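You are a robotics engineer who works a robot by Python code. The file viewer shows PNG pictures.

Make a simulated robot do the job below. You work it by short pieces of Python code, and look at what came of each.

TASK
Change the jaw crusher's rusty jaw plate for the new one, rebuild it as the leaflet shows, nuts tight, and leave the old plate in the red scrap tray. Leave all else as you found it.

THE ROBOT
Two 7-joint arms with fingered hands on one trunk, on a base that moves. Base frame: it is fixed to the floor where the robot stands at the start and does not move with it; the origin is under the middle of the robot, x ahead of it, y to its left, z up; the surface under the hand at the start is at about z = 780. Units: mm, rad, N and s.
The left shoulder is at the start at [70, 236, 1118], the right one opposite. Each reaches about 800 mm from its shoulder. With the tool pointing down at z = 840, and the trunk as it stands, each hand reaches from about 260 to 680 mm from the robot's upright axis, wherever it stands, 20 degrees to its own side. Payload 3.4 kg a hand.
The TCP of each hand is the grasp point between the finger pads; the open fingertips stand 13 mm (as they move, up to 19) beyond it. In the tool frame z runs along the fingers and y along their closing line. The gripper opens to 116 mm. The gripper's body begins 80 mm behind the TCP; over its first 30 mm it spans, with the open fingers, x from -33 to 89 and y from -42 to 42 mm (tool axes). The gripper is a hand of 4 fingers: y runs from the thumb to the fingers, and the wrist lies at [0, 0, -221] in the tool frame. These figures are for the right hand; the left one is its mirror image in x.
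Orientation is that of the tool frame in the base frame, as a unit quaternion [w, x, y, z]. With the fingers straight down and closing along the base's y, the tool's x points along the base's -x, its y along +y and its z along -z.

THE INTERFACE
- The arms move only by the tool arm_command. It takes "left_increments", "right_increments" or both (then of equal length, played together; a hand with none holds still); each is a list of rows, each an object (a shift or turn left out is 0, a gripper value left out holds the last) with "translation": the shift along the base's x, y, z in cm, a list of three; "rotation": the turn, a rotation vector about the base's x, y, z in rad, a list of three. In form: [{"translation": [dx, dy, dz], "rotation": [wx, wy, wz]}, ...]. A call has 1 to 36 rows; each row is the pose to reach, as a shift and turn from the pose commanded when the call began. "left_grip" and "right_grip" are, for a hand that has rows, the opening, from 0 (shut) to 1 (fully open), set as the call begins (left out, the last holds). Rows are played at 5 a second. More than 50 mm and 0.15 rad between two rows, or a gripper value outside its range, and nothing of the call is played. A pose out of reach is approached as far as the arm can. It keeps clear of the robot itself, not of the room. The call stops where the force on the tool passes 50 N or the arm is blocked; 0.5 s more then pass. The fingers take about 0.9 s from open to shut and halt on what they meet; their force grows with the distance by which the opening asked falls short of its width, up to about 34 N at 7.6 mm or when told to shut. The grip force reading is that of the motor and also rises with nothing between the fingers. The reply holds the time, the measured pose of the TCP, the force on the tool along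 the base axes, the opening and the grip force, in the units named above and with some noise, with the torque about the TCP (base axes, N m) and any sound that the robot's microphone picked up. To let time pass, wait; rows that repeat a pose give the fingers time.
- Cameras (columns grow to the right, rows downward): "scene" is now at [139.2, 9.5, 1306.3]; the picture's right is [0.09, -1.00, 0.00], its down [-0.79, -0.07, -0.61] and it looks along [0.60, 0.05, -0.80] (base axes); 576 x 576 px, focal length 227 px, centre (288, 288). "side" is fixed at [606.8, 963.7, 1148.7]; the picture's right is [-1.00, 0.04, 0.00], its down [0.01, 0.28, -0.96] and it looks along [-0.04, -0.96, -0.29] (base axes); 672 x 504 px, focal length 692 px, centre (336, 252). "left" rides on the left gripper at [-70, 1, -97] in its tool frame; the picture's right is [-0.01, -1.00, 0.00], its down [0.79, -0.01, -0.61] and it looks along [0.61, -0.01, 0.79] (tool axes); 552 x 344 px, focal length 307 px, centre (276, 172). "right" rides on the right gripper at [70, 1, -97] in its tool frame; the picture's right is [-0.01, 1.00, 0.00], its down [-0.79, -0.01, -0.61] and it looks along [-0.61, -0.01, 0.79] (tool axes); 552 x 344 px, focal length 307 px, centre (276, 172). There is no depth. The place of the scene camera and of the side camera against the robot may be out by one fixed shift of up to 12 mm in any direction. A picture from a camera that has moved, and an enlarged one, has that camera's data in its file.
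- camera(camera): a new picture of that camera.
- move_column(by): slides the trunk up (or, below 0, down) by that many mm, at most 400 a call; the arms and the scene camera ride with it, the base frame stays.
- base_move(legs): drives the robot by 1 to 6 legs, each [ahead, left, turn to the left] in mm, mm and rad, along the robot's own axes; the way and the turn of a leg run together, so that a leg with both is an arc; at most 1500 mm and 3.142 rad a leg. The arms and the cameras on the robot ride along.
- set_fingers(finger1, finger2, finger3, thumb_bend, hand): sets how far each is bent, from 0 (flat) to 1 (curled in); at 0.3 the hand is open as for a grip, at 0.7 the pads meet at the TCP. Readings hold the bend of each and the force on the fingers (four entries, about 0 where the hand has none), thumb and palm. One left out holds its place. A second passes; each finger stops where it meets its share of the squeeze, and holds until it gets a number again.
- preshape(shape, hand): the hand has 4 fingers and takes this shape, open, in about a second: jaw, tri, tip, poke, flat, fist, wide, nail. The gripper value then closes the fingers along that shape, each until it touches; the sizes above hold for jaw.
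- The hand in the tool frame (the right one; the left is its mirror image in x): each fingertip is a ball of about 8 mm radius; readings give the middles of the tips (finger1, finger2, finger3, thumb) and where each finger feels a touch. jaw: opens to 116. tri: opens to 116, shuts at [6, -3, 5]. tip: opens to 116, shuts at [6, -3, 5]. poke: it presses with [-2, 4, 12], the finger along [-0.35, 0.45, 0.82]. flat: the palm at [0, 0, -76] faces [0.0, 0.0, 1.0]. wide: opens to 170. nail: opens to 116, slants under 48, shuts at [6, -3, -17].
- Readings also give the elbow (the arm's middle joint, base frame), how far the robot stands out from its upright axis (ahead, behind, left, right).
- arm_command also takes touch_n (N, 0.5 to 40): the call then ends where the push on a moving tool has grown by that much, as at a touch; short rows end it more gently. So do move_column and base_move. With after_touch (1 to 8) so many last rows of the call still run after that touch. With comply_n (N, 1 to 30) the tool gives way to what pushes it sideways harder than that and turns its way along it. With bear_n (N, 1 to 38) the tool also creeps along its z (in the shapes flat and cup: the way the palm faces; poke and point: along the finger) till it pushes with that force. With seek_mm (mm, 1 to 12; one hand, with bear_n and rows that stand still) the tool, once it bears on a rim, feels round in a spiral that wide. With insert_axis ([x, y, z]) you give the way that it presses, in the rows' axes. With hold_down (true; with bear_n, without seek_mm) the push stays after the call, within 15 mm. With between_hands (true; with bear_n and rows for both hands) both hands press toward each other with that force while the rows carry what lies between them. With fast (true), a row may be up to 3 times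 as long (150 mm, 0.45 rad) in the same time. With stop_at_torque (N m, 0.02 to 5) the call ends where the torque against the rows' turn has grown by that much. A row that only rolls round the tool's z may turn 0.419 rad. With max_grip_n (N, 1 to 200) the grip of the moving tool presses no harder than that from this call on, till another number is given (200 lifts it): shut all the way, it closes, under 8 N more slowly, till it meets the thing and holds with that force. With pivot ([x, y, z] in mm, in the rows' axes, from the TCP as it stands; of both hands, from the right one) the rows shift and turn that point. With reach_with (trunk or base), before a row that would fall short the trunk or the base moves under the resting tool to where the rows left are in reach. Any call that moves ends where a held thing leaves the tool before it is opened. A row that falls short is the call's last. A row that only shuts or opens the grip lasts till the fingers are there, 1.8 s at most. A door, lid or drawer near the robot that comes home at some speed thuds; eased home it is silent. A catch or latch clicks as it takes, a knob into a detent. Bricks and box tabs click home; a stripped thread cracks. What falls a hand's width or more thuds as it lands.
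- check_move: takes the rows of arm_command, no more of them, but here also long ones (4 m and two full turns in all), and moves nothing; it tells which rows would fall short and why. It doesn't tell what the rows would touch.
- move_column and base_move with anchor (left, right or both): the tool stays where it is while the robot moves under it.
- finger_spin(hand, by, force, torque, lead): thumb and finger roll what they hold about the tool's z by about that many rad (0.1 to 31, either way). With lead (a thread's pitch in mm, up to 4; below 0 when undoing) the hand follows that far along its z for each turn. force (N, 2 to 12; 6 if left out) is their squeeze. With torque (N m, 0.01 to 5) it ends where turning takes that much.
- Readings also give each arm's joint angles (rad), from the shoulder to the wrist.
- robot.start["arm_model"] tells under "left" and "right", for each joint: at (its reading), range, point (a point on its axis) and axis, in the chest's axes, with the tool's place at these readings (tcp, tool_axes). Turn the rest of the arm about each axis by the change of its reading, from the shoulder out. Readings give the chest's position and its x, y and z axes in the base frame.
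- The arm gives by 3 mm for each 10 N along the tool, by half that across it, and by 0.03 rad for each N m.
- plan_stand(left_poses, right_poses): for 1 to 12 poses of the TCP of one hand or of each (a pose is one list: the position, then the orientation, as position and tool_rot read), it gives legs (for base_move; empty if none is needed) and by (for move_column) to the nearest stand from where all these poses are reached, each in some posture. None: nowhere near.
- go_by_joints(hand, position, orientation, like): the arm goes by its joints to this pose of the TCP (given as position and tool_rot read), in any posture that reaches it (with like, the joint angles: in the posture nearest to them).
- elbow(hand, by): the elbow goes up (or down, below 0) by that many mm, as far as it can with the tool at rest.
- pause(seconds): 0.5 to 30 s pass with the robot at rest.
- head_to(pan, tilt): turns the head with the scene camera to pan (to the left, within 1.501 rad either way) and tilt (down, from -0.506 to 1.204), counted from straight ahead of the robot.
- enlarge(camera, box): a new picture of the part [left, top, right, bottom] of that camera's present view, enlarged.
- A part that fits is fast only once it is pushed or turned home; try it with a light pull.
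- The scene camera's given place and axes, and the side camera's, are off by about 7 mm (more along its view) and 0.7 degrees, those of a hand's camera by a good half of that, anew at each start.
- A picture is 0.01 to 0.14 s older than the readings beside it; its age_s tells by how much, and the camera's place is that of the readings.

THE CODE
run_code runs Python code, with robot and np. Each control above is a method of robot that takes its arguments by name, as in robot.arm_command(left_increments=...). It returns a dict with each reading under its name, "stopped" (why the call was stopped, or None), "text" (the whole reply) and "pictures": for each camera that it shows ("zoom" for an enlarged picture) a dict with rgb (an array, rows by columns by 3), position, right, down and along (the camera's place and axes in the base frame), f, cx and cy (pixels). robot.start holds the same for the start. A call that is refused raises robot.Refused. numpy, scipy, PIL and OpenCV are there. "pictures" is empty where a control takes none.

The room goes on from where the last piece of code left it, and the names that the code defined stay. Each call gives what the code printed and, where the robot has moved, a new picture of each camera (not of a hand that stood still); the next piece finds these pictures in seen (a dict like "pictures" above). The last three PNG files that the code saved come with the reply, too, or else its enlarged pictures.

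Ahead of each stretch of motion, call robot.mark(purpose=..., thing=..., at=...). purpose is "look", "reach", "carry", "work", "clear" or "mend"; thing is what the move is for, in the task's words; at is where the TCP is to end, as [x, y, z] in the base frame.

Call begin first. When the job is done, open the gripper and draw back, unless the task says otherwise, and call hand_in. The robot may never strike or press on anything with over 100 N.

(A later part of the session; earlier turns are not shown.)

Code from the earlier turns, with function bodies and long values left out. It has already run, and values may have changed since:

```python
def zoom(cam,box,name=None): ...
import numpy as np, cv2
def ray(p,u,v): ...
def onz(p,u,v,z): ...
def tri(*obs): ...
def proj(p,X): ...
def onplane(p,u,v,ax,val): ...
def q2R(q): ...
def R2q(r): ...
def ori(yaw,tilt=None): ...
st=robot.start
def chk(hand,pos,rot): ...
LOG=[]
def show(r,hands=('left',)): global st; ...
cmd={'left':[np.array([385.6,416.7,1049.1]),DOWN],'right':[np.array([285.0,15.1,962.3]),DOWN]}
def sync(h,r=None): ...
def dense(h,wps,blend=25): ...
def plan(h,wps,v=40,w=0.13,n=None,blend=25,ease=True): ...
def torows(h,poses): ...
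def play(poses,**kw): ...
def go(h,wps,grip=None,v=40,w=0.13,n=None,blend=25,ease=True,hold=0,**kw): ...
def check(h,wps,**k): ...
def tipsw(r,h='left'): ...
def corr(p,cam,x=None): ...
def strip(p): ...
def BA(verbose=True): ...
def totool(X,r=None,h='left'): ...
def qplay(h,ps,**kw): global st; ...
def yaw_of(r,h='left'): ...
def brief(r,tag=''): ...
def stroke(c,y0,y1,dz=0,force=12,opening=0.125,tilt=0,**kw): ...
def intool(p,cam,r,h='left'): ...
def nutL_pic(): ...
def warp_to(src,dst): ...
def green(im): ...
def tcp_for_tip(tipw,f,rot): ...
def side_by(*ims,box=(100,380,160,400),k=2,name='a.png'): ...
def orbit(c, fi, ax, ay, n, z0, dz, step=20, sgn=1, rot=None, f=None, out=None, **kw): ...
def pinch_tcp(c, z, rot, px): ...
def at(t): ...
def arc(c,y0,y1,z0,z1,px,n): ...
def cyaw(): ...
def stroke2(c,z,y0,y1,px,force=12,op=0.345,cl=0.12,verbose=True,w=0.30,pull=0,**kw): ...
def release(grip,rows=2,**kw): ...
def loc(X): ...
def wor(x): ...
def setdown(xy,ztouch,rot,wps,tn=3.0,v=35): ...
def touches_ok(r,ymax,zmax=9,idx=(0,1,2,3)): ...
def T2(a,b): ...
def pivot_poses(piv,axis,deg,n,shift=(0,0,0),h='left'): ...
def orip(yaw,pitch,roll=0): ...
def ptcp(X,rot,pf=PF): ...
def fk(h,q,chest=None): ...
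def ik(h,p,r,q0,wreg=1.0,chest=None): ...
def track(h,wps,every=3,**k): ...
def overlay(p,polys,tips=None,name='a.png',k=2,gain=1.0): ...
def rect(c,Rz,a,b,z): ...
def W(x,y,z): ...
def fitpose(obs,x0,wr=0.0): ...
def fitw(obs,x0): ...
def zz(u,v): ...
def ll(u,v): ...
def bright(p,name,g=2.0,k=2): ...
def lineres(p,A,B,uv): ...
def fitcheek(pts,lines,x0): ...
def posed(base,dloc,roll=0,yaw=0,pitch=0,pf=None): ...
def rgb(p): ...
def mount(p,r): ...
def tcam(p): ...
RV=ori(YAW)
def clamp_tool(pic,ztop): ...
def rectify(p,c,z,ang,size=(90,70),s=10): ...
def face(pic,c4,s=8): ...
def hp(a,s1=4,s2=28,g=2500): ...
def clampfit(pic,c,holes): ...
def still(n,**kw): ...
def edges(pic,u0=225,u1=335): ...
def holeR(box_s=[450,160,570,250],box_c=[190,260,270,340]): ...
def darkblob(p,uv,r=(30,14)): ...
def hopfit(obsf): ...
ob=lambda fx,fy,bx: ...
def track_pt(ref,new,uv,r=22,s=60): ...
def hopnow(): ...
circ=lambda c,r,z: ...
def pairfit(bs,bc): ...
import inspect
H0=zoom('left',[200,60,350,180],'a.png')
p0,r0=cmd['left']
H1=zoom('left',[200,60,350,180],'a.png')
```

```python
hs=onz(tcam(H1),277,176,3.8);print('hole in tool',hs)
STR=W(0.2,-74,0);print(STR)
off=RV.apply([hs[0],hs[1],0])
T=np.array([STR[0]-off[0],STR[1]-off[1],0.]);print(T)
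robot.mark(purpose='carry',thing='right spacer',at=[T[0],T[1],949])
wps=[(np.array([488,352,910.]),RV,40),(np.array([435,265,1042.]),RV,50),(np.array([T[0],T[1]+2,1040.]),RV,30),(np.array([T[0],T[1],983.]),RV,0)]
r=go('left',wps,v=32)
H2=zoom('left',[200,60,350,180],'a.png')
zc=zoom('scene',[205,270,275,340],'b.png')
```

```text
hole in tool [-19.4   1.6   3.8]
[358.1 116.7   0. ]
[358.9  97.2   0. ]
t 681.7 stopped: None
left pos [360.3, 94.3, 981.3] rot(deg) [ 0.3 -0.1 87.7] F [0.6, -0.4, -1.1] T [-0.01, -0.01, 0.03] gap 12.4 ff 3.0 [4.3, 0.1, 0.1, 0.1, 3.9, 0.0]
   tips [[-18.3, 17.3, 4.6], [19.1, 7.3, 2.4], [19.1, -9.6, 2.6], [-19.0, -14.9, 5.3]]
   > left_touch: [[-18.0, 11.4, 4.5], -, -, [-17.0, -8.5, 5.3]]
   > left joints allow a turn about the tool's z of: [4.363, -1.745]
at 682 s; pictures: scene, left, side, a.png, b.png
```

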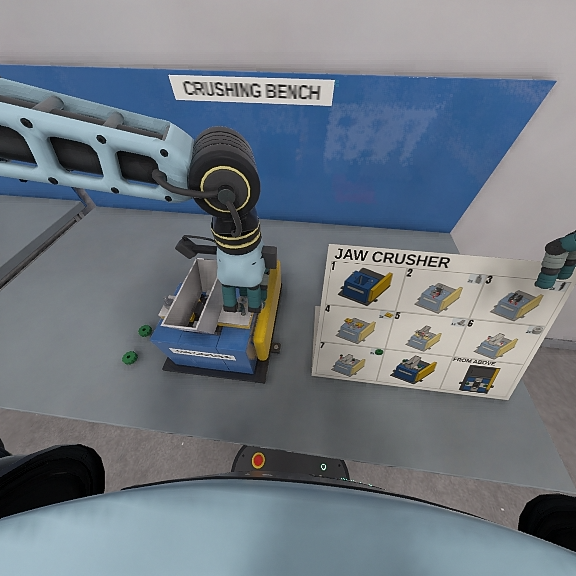

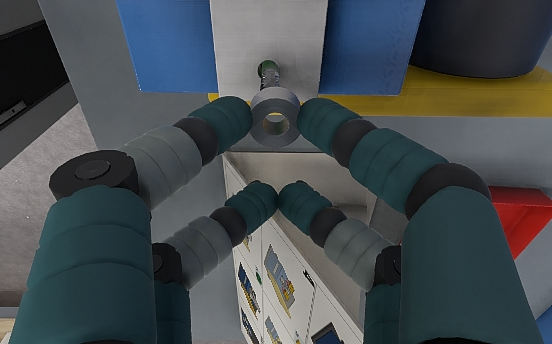

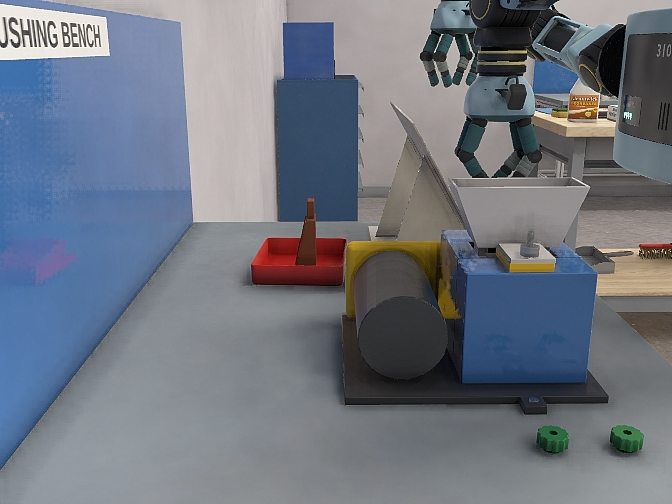

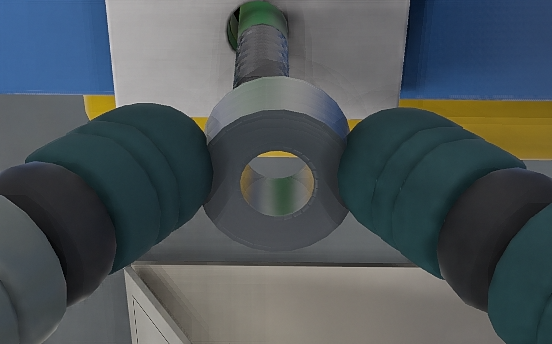

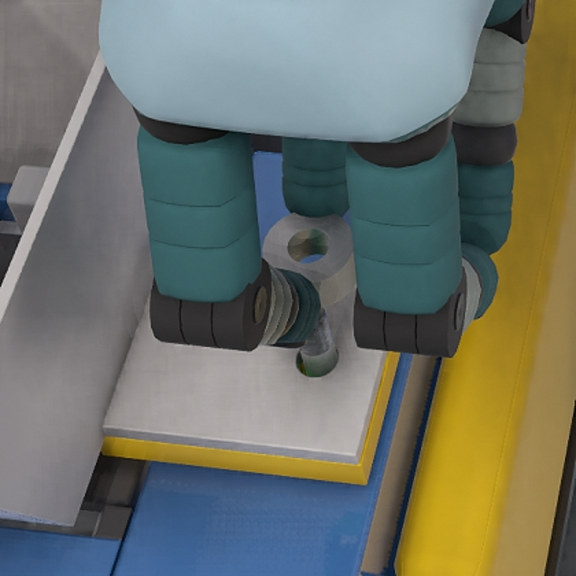

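```python
H3=zoom('left',[230,45,320,150],'a.png')
zc=corr(zoom('scene',[222,287,262,327],'b.png'),'scene')
print(H3['rgb'].shape,H3['age_s'] if 'age_s' in H3 else '')
tc=tcam(H3)
ztcp=st['left_position'][2]
# draw prediction: stud coaxial with spacer hole
polys=[circ(hs,10,3.8),circ(hs,4.5,3.8),circ(hs,10,13.8),circ(hs,4,ztcp-962),circ(hs,4,ztcp-941),circ(hs,5.5,ztcp-934)]
overlay(tc,polys,name='a.png',k=2,gain=1.4)
overlay(zc,[circ(STR,4,962),circ(STR,4,941),circ(STR,5.5,934)],name='b.png',k=1,gain=1.2)
```

```text
(344, 552, 3) 0.052
at 682 s; pictures: a.png, b.png
```

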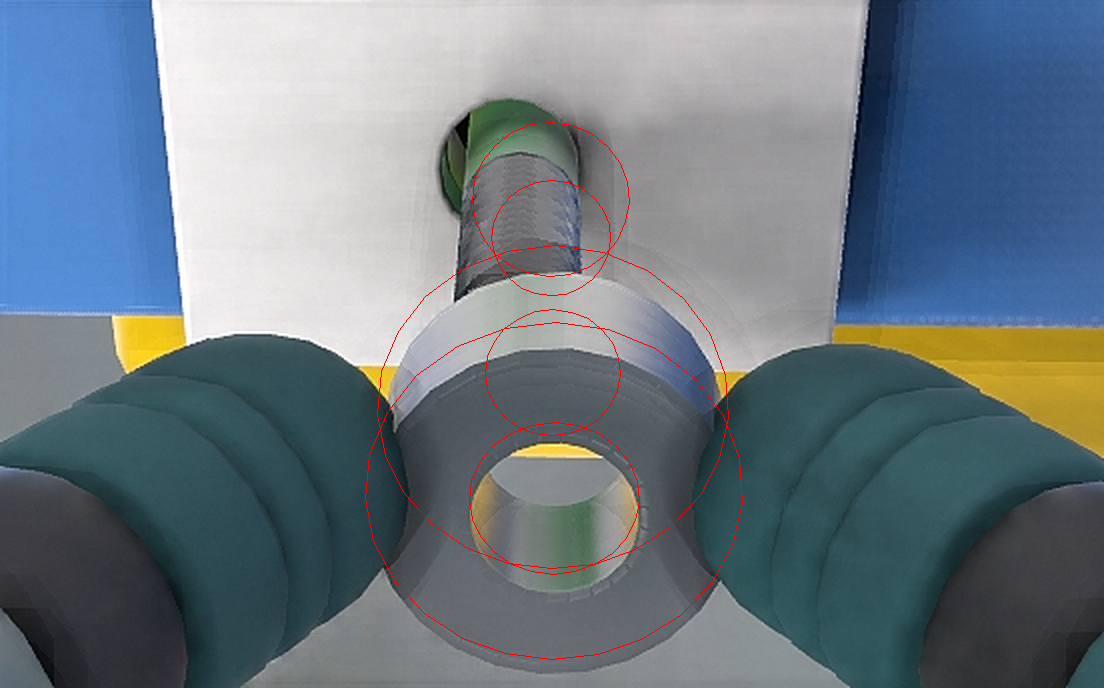

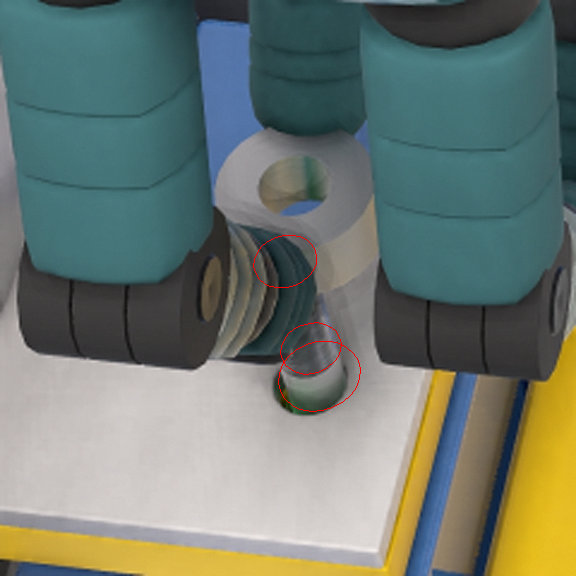

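```python
p0,r0=cmd['left']
d=np.array([-1.8,3.5,-3.0])
r=play({'left':[(p0+d*0.6,r0),(p0+d,r0),(p0+d,r0)]})
def spc_check():
    H3=zoom('left',[230,45,320,150])
    tc=tcam(H3);ztcp=st['left_position'][2]
    return tc,ztcp
tc,ztcp=spc_check()
hs=onz(tc,555/2,518/2,3.8);print(hs)
polys=[circ(hs,9,3.8),circ(hs,4.4,3.8),circ(hs,9,13.8),circ(hs,4,ztcp-941),circ(hs,5.5,ztcp-934)]
overlay(tc,polys,name='a.png',k=2,gain=1.4)
zc=corr(zoom('scene',[222,287,262,327],'b.png'),'scene')
```

```text
t 682.5 stopped: None
left pos [360.1, 99.2, 978.4] rot(deg) [-0.1  0.  87.6] F [-0.9, 0.1, -0.1] T [-0.03, 0.02, 0.04] gap 12.8 ff 2.8 [3.6, 0.0, 0.1, 0.1, 3.5, 0.0]
   tips [[-18.3, 17.3, 4.6], [18.7, 7.6, 2.2], [18.4, -11.2, 3.1], [-19.0, -14.9, 5.3]]
   > left_touch: [[-18.0, 10.4, 5.1], -, -, [-16.9, -8.7, 4.5]]
   > left joints allow a turn about the tool's z of: [4.363, -1.745]
[-18.3   1.6   3.8]
at 682 s; pictures: scene, left, side, a.png, b.png
```

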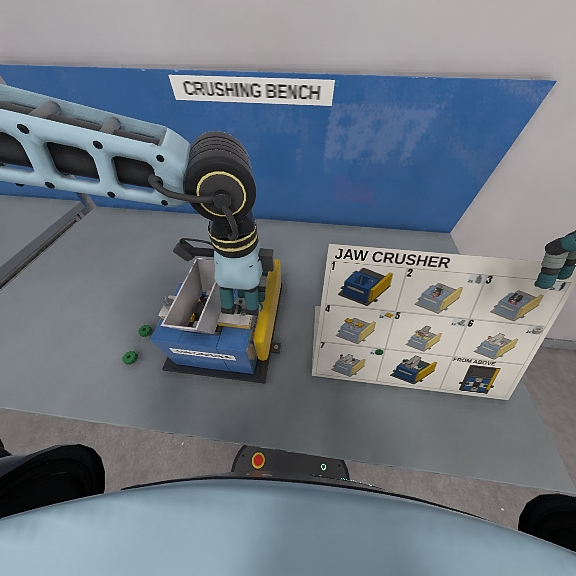

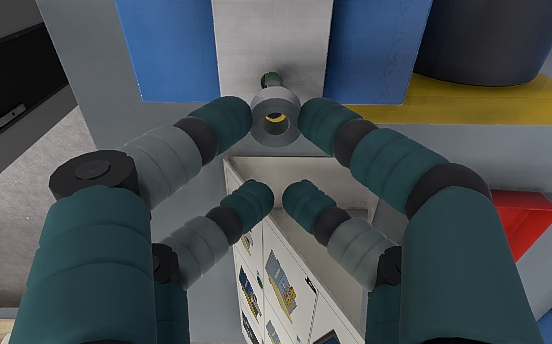

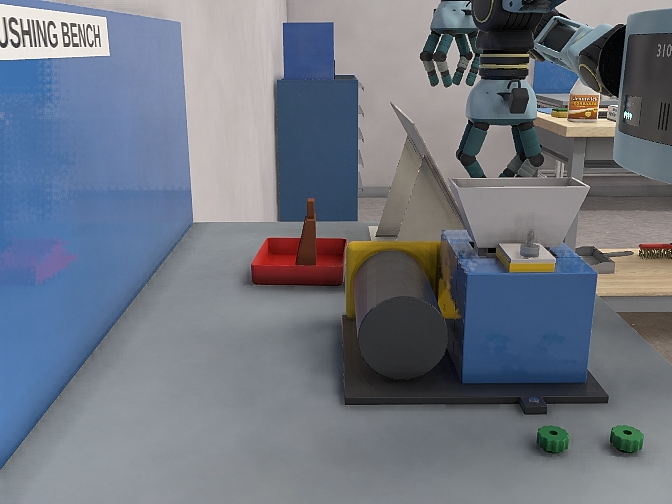

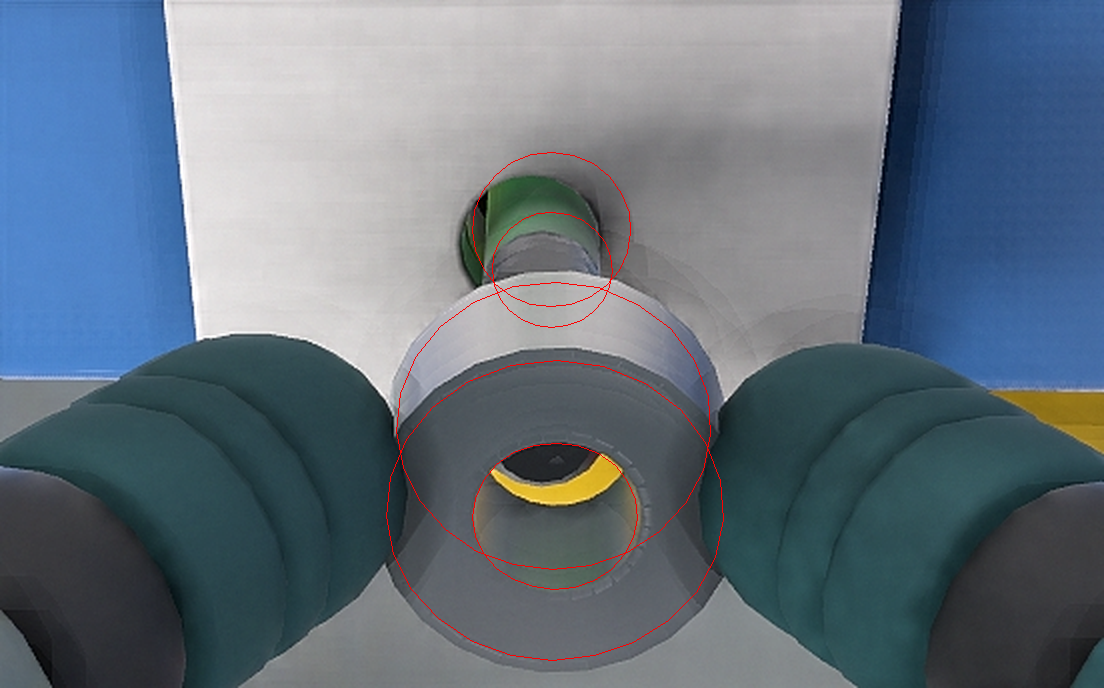

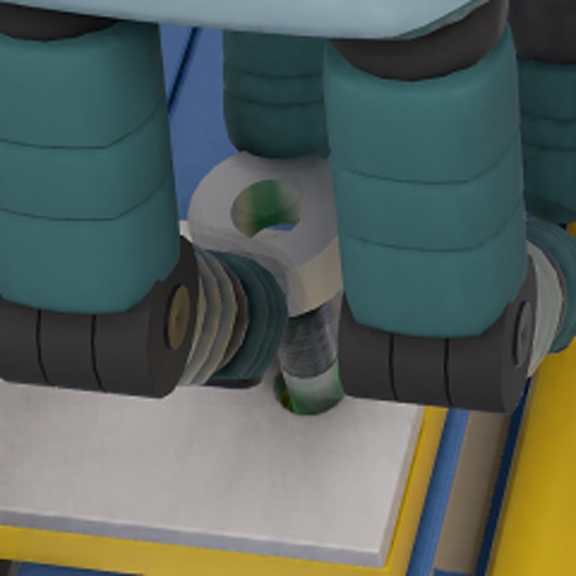

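```python
p0,r0=cmd['left']
p1=p0+[-1.0,-1.0,0]
zs=[0,-2,-4,-6,-9,-13,-17,-21,-24,-27,-30,-32]
r=play({'left':[(p1+[0,0,z],r0) for z in zs]},touch_n=2)
tc,ztcp=spc_check()
polys=[circ(hs,9.4,3.8),circ(hs,4.4,3.8),circ(hs,4,ztcp-962),circ(hs,5.5,ztcp-934)]
overlay(tc,polys,name='a.png',k=2,gain=1.4)
zc=corr(zoom('scene',[222,287,262,327],'b.png'),'scene')
```

```text
t 685.6 stopped: stopped in row 12 (left hand): the force on the tool changed by as much as was asked; the commanded pose now lies on the row's line, as far along as the tool got
left pos [359.0, 99.1, 948.9] rot(deg) [ 0.  -0.1 87.6] F [0.1, 0.5, 2.0] T [0.05, -0.01, -0.02] gap 13.1 ff 2.6 [3.8, 0.1, 0.0, 0.0, 4.8, 0.1]
   tips [[-19.0, 16.1, 5.2], [18.7, 7.6, 2.2], [18.4, -11.2, 3.1], [-19.0, -14.9, 5.3]]
   > left_touch: [[-17.9, 10.5, 5.5], -, -, [-16.8, -11.0, 7.4]]
   > left joints allow a turn about the tool's z of: [4.363, -1.745]
   > stopped in row 12 (left hand): the force on the tool changed by as much as was asked; the commanded pose now lies on the row's line, as far along as the tool got
at 686 s; pictures: scene, left, side, a.png, b.png
```

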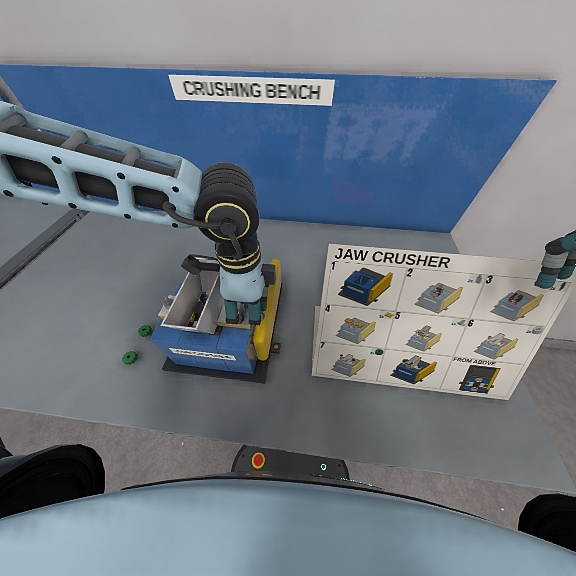

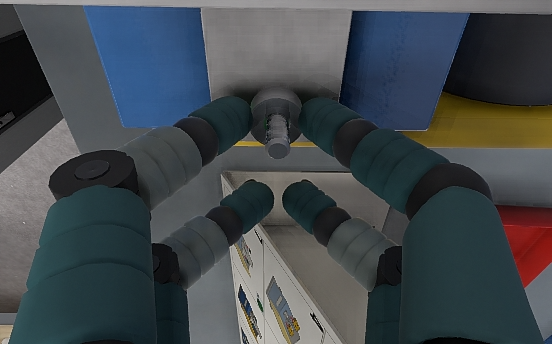

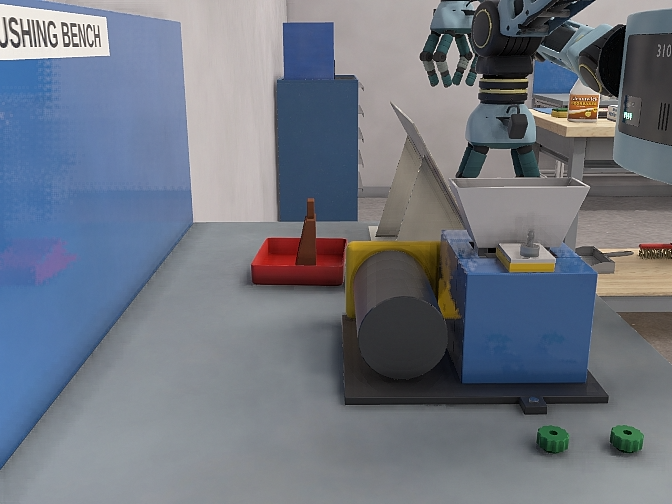

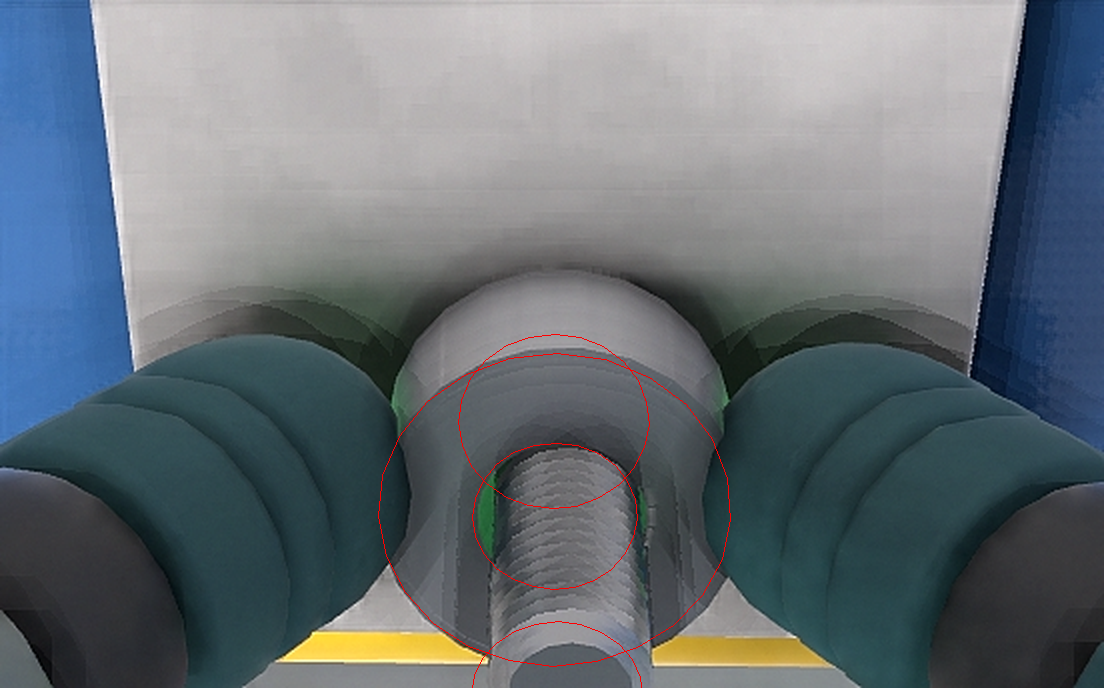

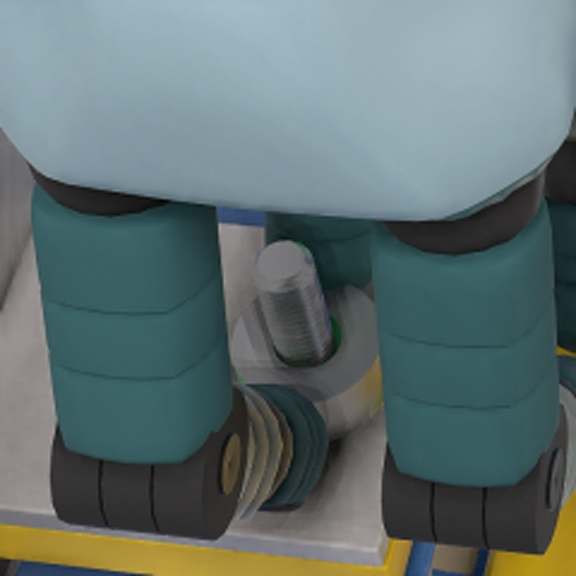

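```python
zs=corr(zoom('side',[525,405,655,485],'a.png'),'side');zc=corr(zoom('scene',[112,315,162,370],'b.png'),'scene')
for i,r in enumerate(LOG[:400]):
    if 'left_position' in r and r['time']<330:
        t=r['left_fingertips']
        print(i,r['time'],r['left_position'],'yaw %.0f'%yaw_of(r),'gap',r['left_finger_gap'],r['left_finger forces'][:5],'Tz',r['left_ft_torque'][2],'Fz',r['left_contact_force'][2],(r['stopped'] or '')[:30])
```

```text
9.0, 9.5, 0.0, 0.1] Tz -0.04 Fz -3.2 
52 149.7 [380.0, 277.0, 965.2] yaw 47 gap 40.0 [0.0, 0.0, 0.0, 0.0, 0.0] Tz 0.02 Fz -0.9 
53 156.4 [353.3, 279.1, 964.5] yaw 128 gap 20.6 [0.1, 10.7, 10.2, 0.0, 0.0] Tz -0.01 Fz -1.1 
54 158.0 [377.9, 277.2, 965.6] yaw 47 gap 40.6 [0.0, 0.1, 0.0, 0.0, 0.0] Tz 0.0 Fz 0.7 
55 164.7 [354.2, 279.1, 964.2] yaw 128 gap 21.7 [0.0, 9.6, 6.9, 0.0, 0.0] Tz -0.1 Fz -5.6 
56 168.4 [377.9, 278.0, 963.6] yaw 47 gap 39.6 [0.0, 0.0, 0.0, 0.0, 0.1] Tz 0.01 Fz -0.4 
57 171.1 [354.0, 277.2, 964.7] yaw 129 gap 19.9 [0.0, 5.0, 4.7, 0.1, 0.1] Tz -0.02 Fz 0.0 
58 172.7 [380.5, 276.8, 965.6] yaw 47 gap 40.2 [0.0, 0.0, 0.1, 0.0, 0.0] Tz 0.01 Fz -0.3 
59 175.2 [351.8, 280.1, 966.3] yaw 128 gap 19.2 [0.0, 7.3, 5.4, 0.1, 0.0] Tz -0.02 Fz 2.1 
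60 176.8 [380.3, 276.2, 964.7] yaw 47 gap 40.3 [0.1, 0.0, 0.1, 0.1, 0.0] Tz -0.02 Fz 0.5 
61 179.3 [352.6, 278.3, 966.9] yaw 129 gap 19.2 [0.0, 5.0, 3.6, 0.0, 0.0] Tz -0.01 Fz -0.4 
62 180.9 [380.6, 277.5, 966.3] yaw 47 gap 40.5 [0.0, 0.1, 0.0, 0.1, 0.0] Tz -0.01 Fz 0.1 
63 183.4 [353.5, 278.2, 966.3] yaw 129 gap 19.0 [0.0, 5.5, 3.8, 0.1, 0.1] Tz -0.05 Fz -0.9 
64 184.9 [354.5, 278.1, 986.6] yaw 129 gap 19.4 [0.0, 7.6, 7.7, 0.0, 0.0] Tz -0.01 Fz -0.9 
65 187.5 [301.6, 415.7, 805.6] yaw 88 gap 19.1 [0.0, 12.6, 12.6, 0.0, 0.0] Tz -0.02 Fz -0.1 
66 189.6 [300.9, 413.7, 795.9] yaw 88 gap 19.1 [0.1, 15.4, 15.9, 0.0, 0.0] Tz 0.03 Fz 2.3 stopped in row 8 (left hand): 
67 190.6 [302.2, 415.2, 798.1] yaw 88 gap 41.0 [0.1, 1.6, 1.6, 0.0, 0.0] Tz 0.02 Fz 0.7 
68 194.8 [358.8, 97.4, 981.5] yaw 88 gap 43.2 [0.0, 0.1, 0.0, 0.1, 0.0] Tz -0.02 Fz -0.2 
69 196.5 [346.6, 101.3, 959.6] yaw 49 gap 40.8 [0.0, 0.0, 0.0, 0.1, 0.0] Tz 0.01 Fz 1.0 
70 198.5 [348.6, 101.2, 959.0] yaw 55 gap 22.0 [18.0, 0.0, 0.0, 0.0, 19.6] Tz -0.04 Fz 0.2 
71 199.3 [350.2, 99.9, 960.3] yaw 63 gap 22.0 [19.3, 0.1, 0.0, 0.0, 18.9] Tz 0.0 Fz -0.1 
72 201.6 [369.2, 101.0, 959.7] yaw 125 gap 22.0 [20.5, 0.0, 0.0, 0.1, 19.8] Tz -0.01 Fz -0.7 
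73 203.3 [347.9, 102.8, 960.6] yaw 48 gap 39.8 [0.0, 0.1, 0.0, 0.1, 0.0] Tz -0.03 Fz -0.8 
74 206.0 [369.7, 101.3, 961.2] yaw 127 gap 20.6 [13.4, 0.1, 0.1, 0.0, 11.2] Tz -0.02 Fz 1.0 
75 207.6 [346.5, 101.1, 960.2] yaw 48 gap 40.5 [0.0, 0.0, 0.0, 0.0, 0.1] Tz 0.0 Fz 0.1 
76 210.6 [369.1, 100.2, 960.6] yaw 126 gap 21.8 [12.6, 0.1, 0.0, 0.1, 12.6] Tz 0.0 Fz 0.0 
77 212.8 [345.4, 102.2, 960.5] yaw 49 gap 40.4 [0.0, 0.1, 0.0, 0.0, 0.0] Tz -0.02 Fz -0.1 
78 215.3 [370.0, 101.0, 961.5] yaw 127 gap 21.6 [9.1, 0.0, 0.1, 0.0, 7.0] Tz 0.02 Fz 0.2 
79 217.0 [346.4, 103.0, 960.2] yaw 48 gap 40.4 [0.0, 0.0, 0.1, 0.1, 0.0] Tz 0.02 Fz 0.2 
80 219.1 [370.8, 102.4, 960.7] yaw 127 gap 21.2 [16.2, 0.1, 0.0, 0.0, 12.9] Tz 0.02 Fz -0.4 
81 220.7 [346.4, 102.3, 961.0] yaw 48 gap 39.8 [0.0, 0.0, 0.0, 0.1, 0.0] Tz 0.02 Fz 0.0 
82 223.2 [370.0, 102.0, 960.7] yaw 127 gap 21.5 [15.9, 0.0, 0.1, 0.0, 12.8] Tz 0.02 Fz 0.3 
83 224.8 [347.5, 102.5, 960.6] yaw 48 gap 38.5 [0.0, 0.0, 0.1, 0.1, 0.0] Tz 0.05 Fz 0.5 
84 227.3 [370.6, 102.1, 961.2] yaw 127 gap 20.4 [6.6, 0.0, 0.0, 0.0, 5.6] Tz 0.0 Fz 1.7 
85 228.9 [346.4, 103.1, 961.1] yaw 49 gap 39.6 [0.1, 0.0, 0.1, 0.1, 0.1] Tz 0.02 Fz -0.2 
86 231.4 [370.2, 101.1, 962.9] yaw 127 gap 20.8 [9.9, 0.1, 0.1, 0.0, 8.3] Tz -0.01 Fz -1.4 
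87 233.0 [348.1, 102.3, 961.8] yaw 48 gap 40.3 [0.0, 0.0, 0.0, 0.1, 0.0] Tz 0.02 Fz 0.1 
88 235.5 [368.8, 101.3, 962.1] yaw 126 gap 21.5 [15.5, 0.1, 0.0, 0.0, 14.6] Tz 0.0 Fz 1.1 
89 237.1 [346.1, 104.0, 961.2] yaw 48 gap 40.1 [0.0, 0.0, 0.0, 0.0, 0.0] Tz -0.01 Fz -0.1 
90 239.6 [370.0, 102.8, 963.0] yaw 127 gap 19.9 [9.9, 0.0, 0.0, 0.0, 9.1] Tz -0.02 Fz -0.9 
91 241.2 [345.8, 103.3, 962.7] yaw 49 gap 40.6 [0.1, 0.1, 0.1, 0.1, 0.0] Tz -0.01 Fz -0.4 
92 243.7 [370.6, 103.3, 963.0] yaw 127 gap 21.5 [16.2, 0.0, 0.0, 0.0, 10.7] Tz 0.08 Fz 1.1 
93 245.3 [347.1, 102.9, 961.8] yaw 48 gap 39.2 [0.1, 0.0, 0.0, 0.0, 0.1] Tz 0.0 Fz -0.3 
94 247.8 [369.5, 102.6, 962.8] yaw 127 gap 20.8 [5.8, 0.0, 0.1, 0.0, 5.9] Tz -0.01 Fz 0.0 
95 249.4 [346.1, 100.6, 962.4] yaw 48 gap 39.3 [0.2, 0.1, 0.1, 0.0, 0.0] Tz -0.01 Fz -0.5 
96 251.9 [369.0, 100.1, 963.5] yaw 126 gap 21.1 [8.5, 0.0, 0.0, 0.1, 9.0] Tz -0.04 Fz 1.9 
97 253.5 [348.2, 103.6, 963.2] yaw 48 gap 39.9 [0.0, 0.0, 0.0, 0.0, 0.0] Tz 0.02 Fz -0.1 
98 256.2 [369.8, 101.8, 963.7] yaw 127 gap 22.7 [18.7, 0.0, 0.1, 0.0, 17.3] Tz 0.0 Fz -0.4 
99 257.8 [345.7, 104.4, 964.3] yaw 48 gap 39.5 [0.1, 0.0, 0.0, 0.0, 0.0] Tz 0.03 Fz -0.2 
100 260.3 [370.0, 101.5, 963.6] yaw 127 gap 20.5 [4.6, 0.0, 0.0, 0.0, 5.9] Tz -0.07 Fz 1.2 
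101 261.9 [346.3, 102.8, 963.3] yaw 48 gap 39.7 [0.0, 0.0, 0.0, 0.1, 0.0] Tz 0.01 Fz 0.5 
102 264.4 [369.9, 102.1, 963.9] yaw 127 gap 20.5 [10.5, 0.0, 0.1, 0.0, 9.8] Tz -0.02 Fz -0.8 
103 266.0 [347.0, 103.7, 965.2] yaw 49 gap 39.7 [0.0, 0.1, 0.0, 0.1, 0.0] Tz 0.0 Fz -0.7 
104 268.5 [370.4, 102.0, 964.8] yaw 127 gap 20.4 [10.7, 0.1, 0.0, 0.0, 8.7] Tz 0.04 Fz 0.8 
105 270.1 [347.5, 102.0, 964.4] yaw 48 gap 39.1 [0.0, 0.1, 0.1, 0.0, 0.0] Tz 0.0 Fz -0.5 
106 272.6 [369.6, 101.8, 964.7] yaw 127 gap 20.7 [12.8, 0.1, 0.0, 0.1, 11.3] Tz -0.04 Fz 0.3 
107 274.2 [346.2, 102.9, 966.2] yaw 48 gap 40.4 [0.0, 0.0, 0.1, 0.1, 0.1] Tz 0.01 Fz -0.3 
108 276.7 [368.2, 103.0, 966.3] yaw 126 gap 23.0 [19.2, 0.1, 0.0, 0.1, 17.7] Tz 0.04 Fz 0.7 
109 277.7 [368.6, 103.1, 966.8] yaw 127 gap 21.9 [15.8, 0.0, 0.1, 0.0, 15.1] Tz 0.0 Fz -0.1 stopped in row 3 (left hand): 
110 279.2 [346.4, 100.6, 965.8] yaw 48 gap 39.9 [0.0, 0.1, 0.1, 0.0, 0.0] Tz -0.02 Fz 0.4 
111 281.7 [369.6, 100.1, 967.1] yaw 126 gap 21.1 [4.3, 0.1, 0.1, 0.0, 3.6] Tz -0.02 Fz 0.9 
112 283.5 [346.6, 101.1, 966.1] yaw 48 gap 39.6 [0.0, 0.0, 0.1, 0.1, 0.0] Tz -0.01 Fz -0.8 
113 286.0 [369.9, 101.7, 966.1] yaw 126 gap 21.6 [13.4, 0.0, 0.1, 0.0, 12.8] Tz 0.06 Fz -0.1 
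114 287.6 [347.3, 101.2, 967.0] yaw 48 gap 40.6 [0.0, 0.0, 0.0, 0.0, 0.0] Tz -0.02 Fz -0.1 
115 290.1 [371.9, 99.0, 967.4] yaw 126 gap 21.5 [13.9, 0.1, 0.1, 0.0, 13.6] Tz 0.01 Fz 0.0 
116 291.6 [372.7, 101.1, 987.4] yaw 126 gap 20.6 [8.7, 0.1, 0.0, 0.1, 8.7] Tz -0.03 Fz -0.1 
117 296.3 [372.3, 376.8, 812.9] yaw 87 gap 21.4 [8.8, 0.1, 0.0, 0.1, 8.8] Tz 0.0 Fz 0.1 
118 298.5 [372.1, 375.8, 797.0] yaw 87 gap 21.5 [10.1, 0.0, 0.0, 0.0, 10.1] Tz 0.02 Fz 0.8 stopped in row 8 (left hand): 
119 300.2 [370.7, 376.0, 797.3] yaw 87 gap 43.0 [0.0, 0.0, 0.1, 0.0, 0.0] Tz 0.01 Fz 0.4 
120 303.0 [365.2, 282.6, 957.4] yaw 88 gap 42.8 [0.1, 0.1, 0.1, 0.0, 0.1] Tz 0.02 Fz 0.3 
121 304.8 [364.5, 283.7, 948.6] yaw 88 gap 29.3 [0.0, 0.0, 0.0, 0.0, 0.1] Tz -0.03 Fz -0.2 stopped in row 7 (left hand): 
122 306.0 [364.4, 282.8, 949.9] yaw 88 gap 14.6 [0.1, 0.7, 0.8, 0.0, 0.0] Tz -0.04 Fz 0.6 
123 306.0 [364.4, 282.8, 949.9] yaw 88 gap 14.6 [0.1, 0.7, 0.8, 0.0, 0.0] Tz -0.04 Fz 0.6 
124 308.2 [365.1, 283.7, 982.5] yaw 88 gap 12.7 [0.0, 5.7, 5.8, 0.1, 0.0] Tz 0.01 Fz 0.1 
125 310.7 [435.5, 414.9, 804.8] yaw 88 gap 12.6 [0.0, 5.3, 5.2, 0.0, 0.0] Tz 0.02 Fz -0.6 
126 312.5 [435.6, 414.5, 793.1] yaw 88 gap 12.6 [0.1, 5.7, 5.6, 0.1, 0.0] Tz 0.01 Fz 0.7 stopped in row 6 (left hand): 
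127 314.1 [435.5, 414.5, 793.4] yaw 88 gap 31.7 [0.1, 0.0, 0.5, 0.0, 0.1] Tz -0.01 Fz 1.0 
128 318.7 [356.1, 98.1, 957.2] yaw 88 gap 31.9 [0.1, 0.0, 0.0, 0.0, 0.0] Tz -0.01 Fz 0.4 
129 320.5 [359.0, 97.9, 947.2] yaw 88 gap 32.0 [1.1, 0.0, 0.1, 0.0, 1.0] Tz 0.01 Fz 2.2 stopped in row 7 (left hand): 
130 321.8 [359.4, 99.8, 948.1] yaw 88 gap 26.7 [7.6, 0.0, 0.0, 0.0, 6.2] Tz 0.01 Fz 1.6 
131 321.8 [359.4, 99.8, 948.1] yaw 88 gap 26.7 [7.6, 0.0, 0.0, 0.0, 6.2] Tz 0.01 Fz 1.6 
132 323.8 [358.8, 98.1, 975.0] yaw 88 gap 14.1 [0.0, 0.1, 0.0, 0.1, 0.0] Tz -0.01 Fz -0.2 stopped in row 7 (left hand): 
133 326.2 [359.2, 98.5, 960.5] yaw 88 gap 25.8 [1.5, 0.1, 0.1, 0.1, 0.6] Tz -0.03 Fz 1.5 stopped in row 10 (left hand):
134 327.8 [357.8, 97.5, 960.2] yaw 88 gap 13.8 [4.9, 0.0, 0.0, 0.0, 3.6] Tz 0.0 Fz 1.0 
135 327.8 [357.8, 97.5, 960.2] yaw 88 gap 13.8 [4.9, 0.0, 0.0, 0.0, 3.6] Tz 0.0 Fz 1.0 
136 329.3 [357.7, 97.3, 984.3] yaw 88 gap 14.3 [3.8, 0.0, 0.0, 0.1, 3.5] Tz 0.01 Fz -0.7
at 686 s; pictures: a.png, b.png
```

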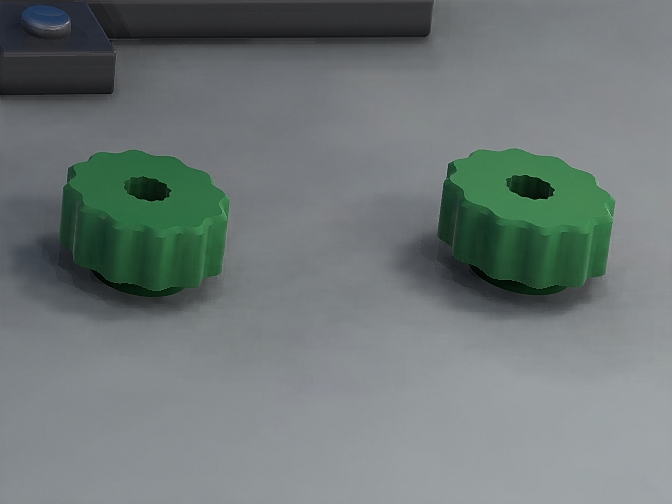

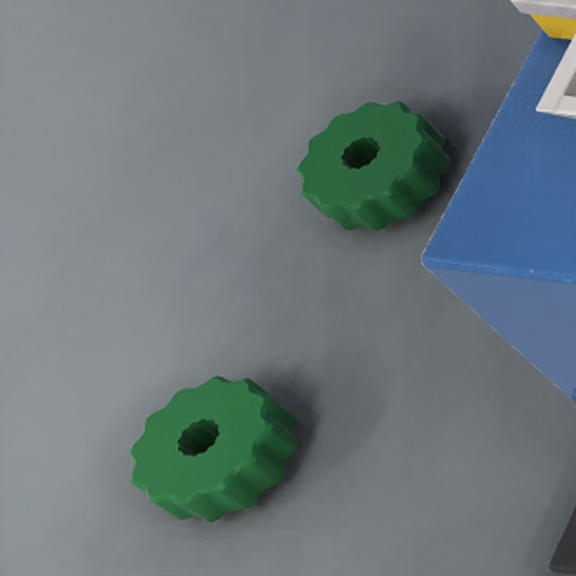

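```python
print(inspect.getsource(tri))
NR=tri([(zs,147,189),(zc,360,153)]) if len(inspect.signature(tri).parameters)==1 else None
print(NR)
for i,r in enumerate(LOG[:53]):
    if 'left_position' in r:
        print(i,r['time'],r['left_position'],'yaw %.0f'%yaw_of(r),'gap',r['left_finger_gap'],r['left_finger forces'][:5],'Tz',r['left_ft_torque'][2],'Fz',r['left_contact_force'][2],(r['stopped'] or '')[:60])
```

```text
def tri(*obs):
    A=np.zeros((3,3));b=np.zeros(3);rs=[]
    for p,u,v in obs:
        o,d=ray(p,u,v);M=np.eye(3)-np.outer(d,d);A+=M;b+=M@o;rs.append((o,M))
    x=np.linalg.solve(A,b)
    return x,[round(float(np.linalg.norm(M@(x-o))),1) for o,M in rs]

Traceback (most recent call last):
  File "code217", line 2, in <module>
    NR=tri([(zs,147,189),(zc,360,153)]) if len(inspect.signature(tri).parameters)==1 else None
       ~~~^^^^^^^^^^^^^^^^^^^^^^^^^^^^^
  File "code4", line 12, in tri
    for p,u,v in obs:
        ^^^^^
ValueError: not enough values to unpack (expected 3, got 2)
at 686 s; pictures: none, as the robot has not moved
```

```python
NR,e=tri((zs,147,189),(zc,360,153));print(NR,e)
NL,e=tri((zs,530,187),(zc,198,438));print(NL,e)
for i,r in enumerate(LOG[:53]):
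    if 'left_position' in r:
        print(i,r['time'],r['left_position'],'yaw %.0f'%yaw_of(r),'gap',r['left_finger_gap'],r['left_finger forces'][:5],'Tz',r['left_ft_torque'][2],'Fz',r['left_contact_force'][2],(r['stopped'] or '')[:60])
```

```text
[371.6 396.2 796.8] [0.4, 0.4]
[301.1 399.2 797. ] [0.5, 0.5]
0 0.9 [385.8, 416.7, 1049.2] yaw -0 gap 116.0 [0.0, 0.1, 0.1, 0.0, 0.0] Tz -0.03 Fz -0.1 
1 4.9 [362.9, 264.3, 1012.4] yaw 88 gap 57.8 [0.0, 0.0, 0.1, 0.0, 0.0] Tz 0.02 Fz 0.0 
2 6.3 [364.6, 264.3, 978.2] yaw 88 gap 30.5 [0.0, 0.0, 0.1, 0.0, 0.0] Tz 0.01 Fz 0.5 
3 7.5 [364.5, 267.1, 958.7] yaw 88 gap 30.6 [0.0, 0.0, 0.1, 0.0, 0.1] Tz -0.01 Fz -0.2 
4 14.8 [364.3, 264.9, 958.9] yaw 111 gap 6.4 [0.1, 0.8, 0.8, 0.0, 0.1] Tz -0.01 Fz 0.4 
5 16.5 [365.4, 265.3, 958.1] yaw 64 gap 14.5 [0.1, 0.0, 0.0, 0.1, 0.0] Tz 0.0 Fz 0.0 
6 18.5 [365.1, 264.8, 957.3] yaw 111 gap 0.0 [16.6, 10.6, 11.8, 0.0, 0.1] Tz -0.01 Fz 0.0 
7 20.6 [365.0, 263.5, 957.5] yaw 64 gap 14.4 [0.1, 0.1, 0.1, 0.0, 0.1] Tz 0.04 Fz -0.5 
8 22.6 [364.1, 263.3, 957.7] yaw 111 gap 0.0 [17.7, 13.3, 12.7, 0.0, 0.1] Tz -0.01 Fz 0.0 
9 25.4 [365.0, 264.6, 957.9] yaw 64 gap 14.8 [0.0, 0.0, 0.1, 0.0, 0.0] Tz -0.03 Fz 0.9 
10 27.5 [364.4, 264.7, 956.4] yaw 111 gap 0.0 [11.8, 8.9, 12.8, 0.0, 7.6] Tz 0.0 Fz 0.2 
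11 29.6 [364.8, 265.0, 957.8] yaw 64 gap 13.7 [0.0, 0.0, 0.1, 0.1, 0.0] Tz -0.04 Fz -0.1 
12 31.6 [365.5, 264.8, 956.7] yaw 111 gap 0.0 [13.7, 12.8, 11.5, 0.0, 9.6] Tz 0.01 Fz -0.1 
13 33.4 [365.7, 265.0, 959.0] yaw 88 gap 24.3 [0.0, 0.0, 0.0, 0.0, 0.0] Tz 0.02 Fz 0.2 
14 34.8 [365.5, 265.0, 958.9] yaw 88 gap 24.7 [0.0, 0.0, 0.1, 0.1, 0.0] Tz -0.04 Fz 0.2 
15 36.6 [397.8, 261.4, 962.4] yaw 87 gap 24.8 [3.9, 0.0, 0.0, 0.0, 0.0] Tz -0.12 Fz -0.7 
16 41.0 [407.7, 264.2, 963.0] yaw 87 gap 24.8 [0.0, 0.8, 0.0, 0.1, 0.0] Tz 0.02 Fz -1.0 
17 42.6 [439.1, 268.1, 962.7] yaw 88 gap 24.8 [0.1, 4.6, 0.1, 0.0, 0.0] Tz 0.28 Fz 3.1 
18 44.1 [437.2, 297.8, 962.7] yaw 87 gap 24.8 [0.1, 0.0, 0.0, 0.0, 0.0] Tz 0.01 Fz -1.2 
19 45.6 [407.8, 294.0, 961.1] yaw 87 gap 24.8 [0.0, 1.2, 0.1, 0.0, 0.1] Tz -0.07 Fz 0.4 
20 47.2 [411.2, 267.5, 961.6] yaw 87 gap 24.8 [0.0, 1.3, 0.1, 0.0, 0.0] Tz -0.04 Fz -0.4 
21 51.4 [412.7, 270.9, 962.8] yaw 87 gap 24.8 [0.0, 0.0, 0.1, 0.0, 0.0] Tz -0.01 Fz -0.3 
22 52.9 [370.5, 285.0, 960.1] yaw 87 gap 24.8 [0.1, 0.1, 0.1, 0.0, 0.0] Tz -0.01 Fz 0.7 
23 53.7 [365.5, 283.3, 959.0] yaw 87 gap 43.8 [0.0, 0.1, 0.0, 0.0, 0.0] Tz 0.02 Fz -0.1 
24 54.8 [376.9, 278.1, 962.8] yaw 48 gap 39.4 [0.1, 0.0, 0.0, 0.0, 0.0] Tz 0.02 Fz 0.7 
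25 57.0 [353.9, 278.1, 960.9] yaw 128 gap 22.5 [0.0, 4.1, 2.3, 0.0, 0.0] Tz -0.05 Fz 0.5 
26 58.6 [378.2, 278.4, 961.6] yaw 47 gap 40.3 [0.0, 0.1, 0.0, 0.0, 0.0] Tz -0.01 Fz 0.0 
27 61.1 [354.2, 279.5, 961.2] yaw 128 gap 22.2 [0.0, 3.2, 1.9, 0.1, 0.0] Tz -0.07 Fz 0.5 
28 62.7 [378.9, 276.9, 962.6] yaw 47 gap 40.3 [0.1, 0.0, 0.1, 0.0, 0.1] Tz 0.01 Fz 0.4 
29 65.2 [353.5, 278.8, 961.8] yaw 128 gap 21.9 [0.0, 4.2, 2.0, 0.1, 0.1] Tz -0.06 Fz 0.4 
30 66.9 [380.9, 277.1, 962.0] yaw 47 gap 39.8 [0.0, 0.1, 0.1, 0.1, 0.0] Tz 0.01 Fz 0.0 
31 69.4 [354.3, 279.9, 961.6] yaw 127 gap 21.7 [0.0, 4.2, 1.4, 0.0, 0.1] Tz -0.09 Fz 0.7 
32 71.0 [380.2, 277.3, 962.3] yaw 47 gap 39.9 [0.0, 0.0, 0.0, 0.1, 0.0] Tz 0.0 Fz -0.5 
33 77.7 [352.9, 280.7, 961.0] yaw 128 gap 21.9 [0.0, 11.0, 10.4, 0.0, 0.0] Tz -0.05 Fz -0.8 
34 79.3 [380.5, 276.4, 961.2] yaw 47 gap 40.1 [0.1, 0.0, 0.0, 0.1, 0.1] Tz 0.01 Fz 0.2 
35 86.0 [354.3, 278.8, 960.7] yaw 129 gap 22.6 [0.1, 8.3, 9.3, 0.0, 0.0] Tz -0.03 Fz -0.9 
36 87.6 [379.7, 278.7, 961.4] yaw 47 gap 40.0 [0.0, 0.0, 0.0, 0.0, 0.0] Tz -0.02 Fz -1.0 
37 94.3 [353.7, 279.6, 962.0] yaw 128 gap 21.2 [0.0, 10.6, 8.7, 0.0, 0.0] Tz -0.04 Fz -1.0 
38 95.9 [378.5, 278.0, 963.0] yaw 46 gap 40.9 [0.1, 0.0, 0.1, 0.0, 0.0] Tz 0.03 Fz 0.2 
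39 102.6 [354.7, 279.6, 962.8] yaw 129 gap 21.8 [0.0, 8.3, 7.3, 0.0, 0.0] Tz -0.02 Fz -7.6 
40 104.3 [379.8, 276.2, 963.4] yaw 46 gap 39.6 [0.0, 0.0, 0.0, 0.0, 0.0] Tz -0.03 Fz 0.4 
41 111.1 [354.4, 279.2, 963.6] yaw 129 gap 22.6 [0.0, 9.8, 8.7, 0.0, 0.1] Tz -0.02 Fz -1.6 
42 112.7 [380.7, 276.7, 965.6] yaw 47 gap 40.2 [0.0, 0.2, 0.0, 0.0, 0.0] Tz -0.02 Fz 0.8 
43 119.4 [353.2, 279.1, 963.7] yaw 128 gap 23.4 [0.0, 8.6, 8.8, 0.1, 0.0] Tz -0.03 Fz 1.0 
44 121.0 [379.7, 277.4, 964.5] yaw 47 gap 40.4 [0.1, 0.0, 0.0, 0.0, 0.0] Tz 0.02 Fz -0.2 
45 127.7 [353.0, 280.0, 964.7] yaw 129 gap 21.7 [0.0, 8.7, 9.5, 0.0, 0.0] Tz -0.04 Fz -1.6 
46 129.3 [378.9, 276.3, 963.1] yaw 47 gap 39.9 [0.0, 0.1, 0.0, 0.0, 0.1] Tz -0.01 Fz 0.4 
47 131.6 [353.4, 278.3, 965.5] yaw 129 gap 17.4 [0.0, 10.8, 9.7, 0.0, 0.0] Tz -0.07 Fz -3.2 
48 133.1 [378.6, 276.3, 964.2] yaw 47 gap 40.2 [0.0, 0.0, 0.1, 0.0, 0.0] Tz -0.03 Fz -0.3 
49 139.8 [353.1, 280.0, 965.0] yaw 128 gap 21.7 [0.0, 10.5, 7.8, 0.0, 0.0] Tz -0.11 Fz -1.3 
50 141.4 [378.9, 277.3, 964.8] yaw 47 gap 39.4 [0.0, 0.0, 0.0, 0.0, 0.0] Tz 0.01 Fz -1.2 
51 148.1 [352.2, 278.9, 964.2] yaw 129 gap 21.3 [0.1, 9.0, 9.5, 0.0, 0.1] Tz -0.04 Fz -3.2 
52 149.7 [380.0, 277.0, 965.2] yaw 47 gap 40.0 [0.0, 0.0, 0.0, 0.0, 0.0] Tz 0.02 Fz -0.9
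at 686 s; pictures: none, as the robot has not moved
```

```python
robot.mark(purpose='clear',thing='right spacer',at=[359,99,985])
cmd['left'][0]=cmd['left'][0]+[0,0,0.8]; cmd['left'][1]=RV
r=release(0.225)
p0,r0=cmd['left']
r=play({'left':[(p0+[0,0,z],r0) for z in (4,12,24,38)]})
zoom('left',[200,20,350,160],'a.png')
TN=pinch_tcp(NL,791.2,RV,19);print(TN)
robot.mark(purpose='reach',thing='left green nut',at=list(TN))
wps=[(np.array([358,101,1042.]),RV,35),(np.array([325,300,1042.]),RV,60),(TN+[0,0,105],RV,50),(TN+[0,0,24],RV,0)]
r=go('left',wps,v=40,grip=0.37)
zs=corr(zoom('side',[572,385,672,460],'b.png'),'side')
Hh=zoom('left',[190,100,370,250],'c.png')
```

```text
release t 687.2 [358.7  99.1 948.8] yaw 87.6 F [-0.3, 0.9, 0.7] T [0.04, 0.02, 0.0] gap 26.8 [1.2, 0.0, 0.0, 0.0, 0.3, 0.1]   
release t 687.5 [358.6  99.1 948.9] yaw 87.6 F [-0.7, -0.4, 0.5] T [0.06, 0.02, -0.01] gap 26.8 [1.5, 0.0, 0.0, 0.1, 0.4, 0.1]   
t 688.9 stopped: None
left pos [357.0, 98.0, 986.7] rot(deg) [ 0.  -0.1 87.6] F [-0.3, -1.0, 0.3] T [0.01, -0.01, 0.0] gap 26.8 ff 0.0 [0.0, 0.0, 0.0, 0.0, 0.0, 0.1]
   tips [[-18.4, 20.3, 3.4], [19.6, 21.1, 4.0], [18.5, -21.5, 5.2], [-19.1, -21.1, 5.1]]
   > left joints allow a turn about the tool's z of: [4.363, -1.745]
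[301.9 418.2 795.5]
t 692.5 stopped: None
left pos [298.8, 421.5, 817.9] rot(deg) [-0.1  0.1 87.6] F [0.5, -0.3, 0.1] T [0.0, 0.01, -0.01] gap 42.5 ff 0.1 [0.0, 0.1, 0.0, 0.0, 0.0, 0.0]
   tips [[-19.4, 28.8, 3.6], [19.3, 28.6, 4.3], [18.9, -29.2, 5.7], [-19.2, -29.1, 5.2]]
   > left joints allow a turn about the tool's z of: [3.316, -2.967]
at 692 s; pictures: scene, left, side, a.png, b.png, c.png
```

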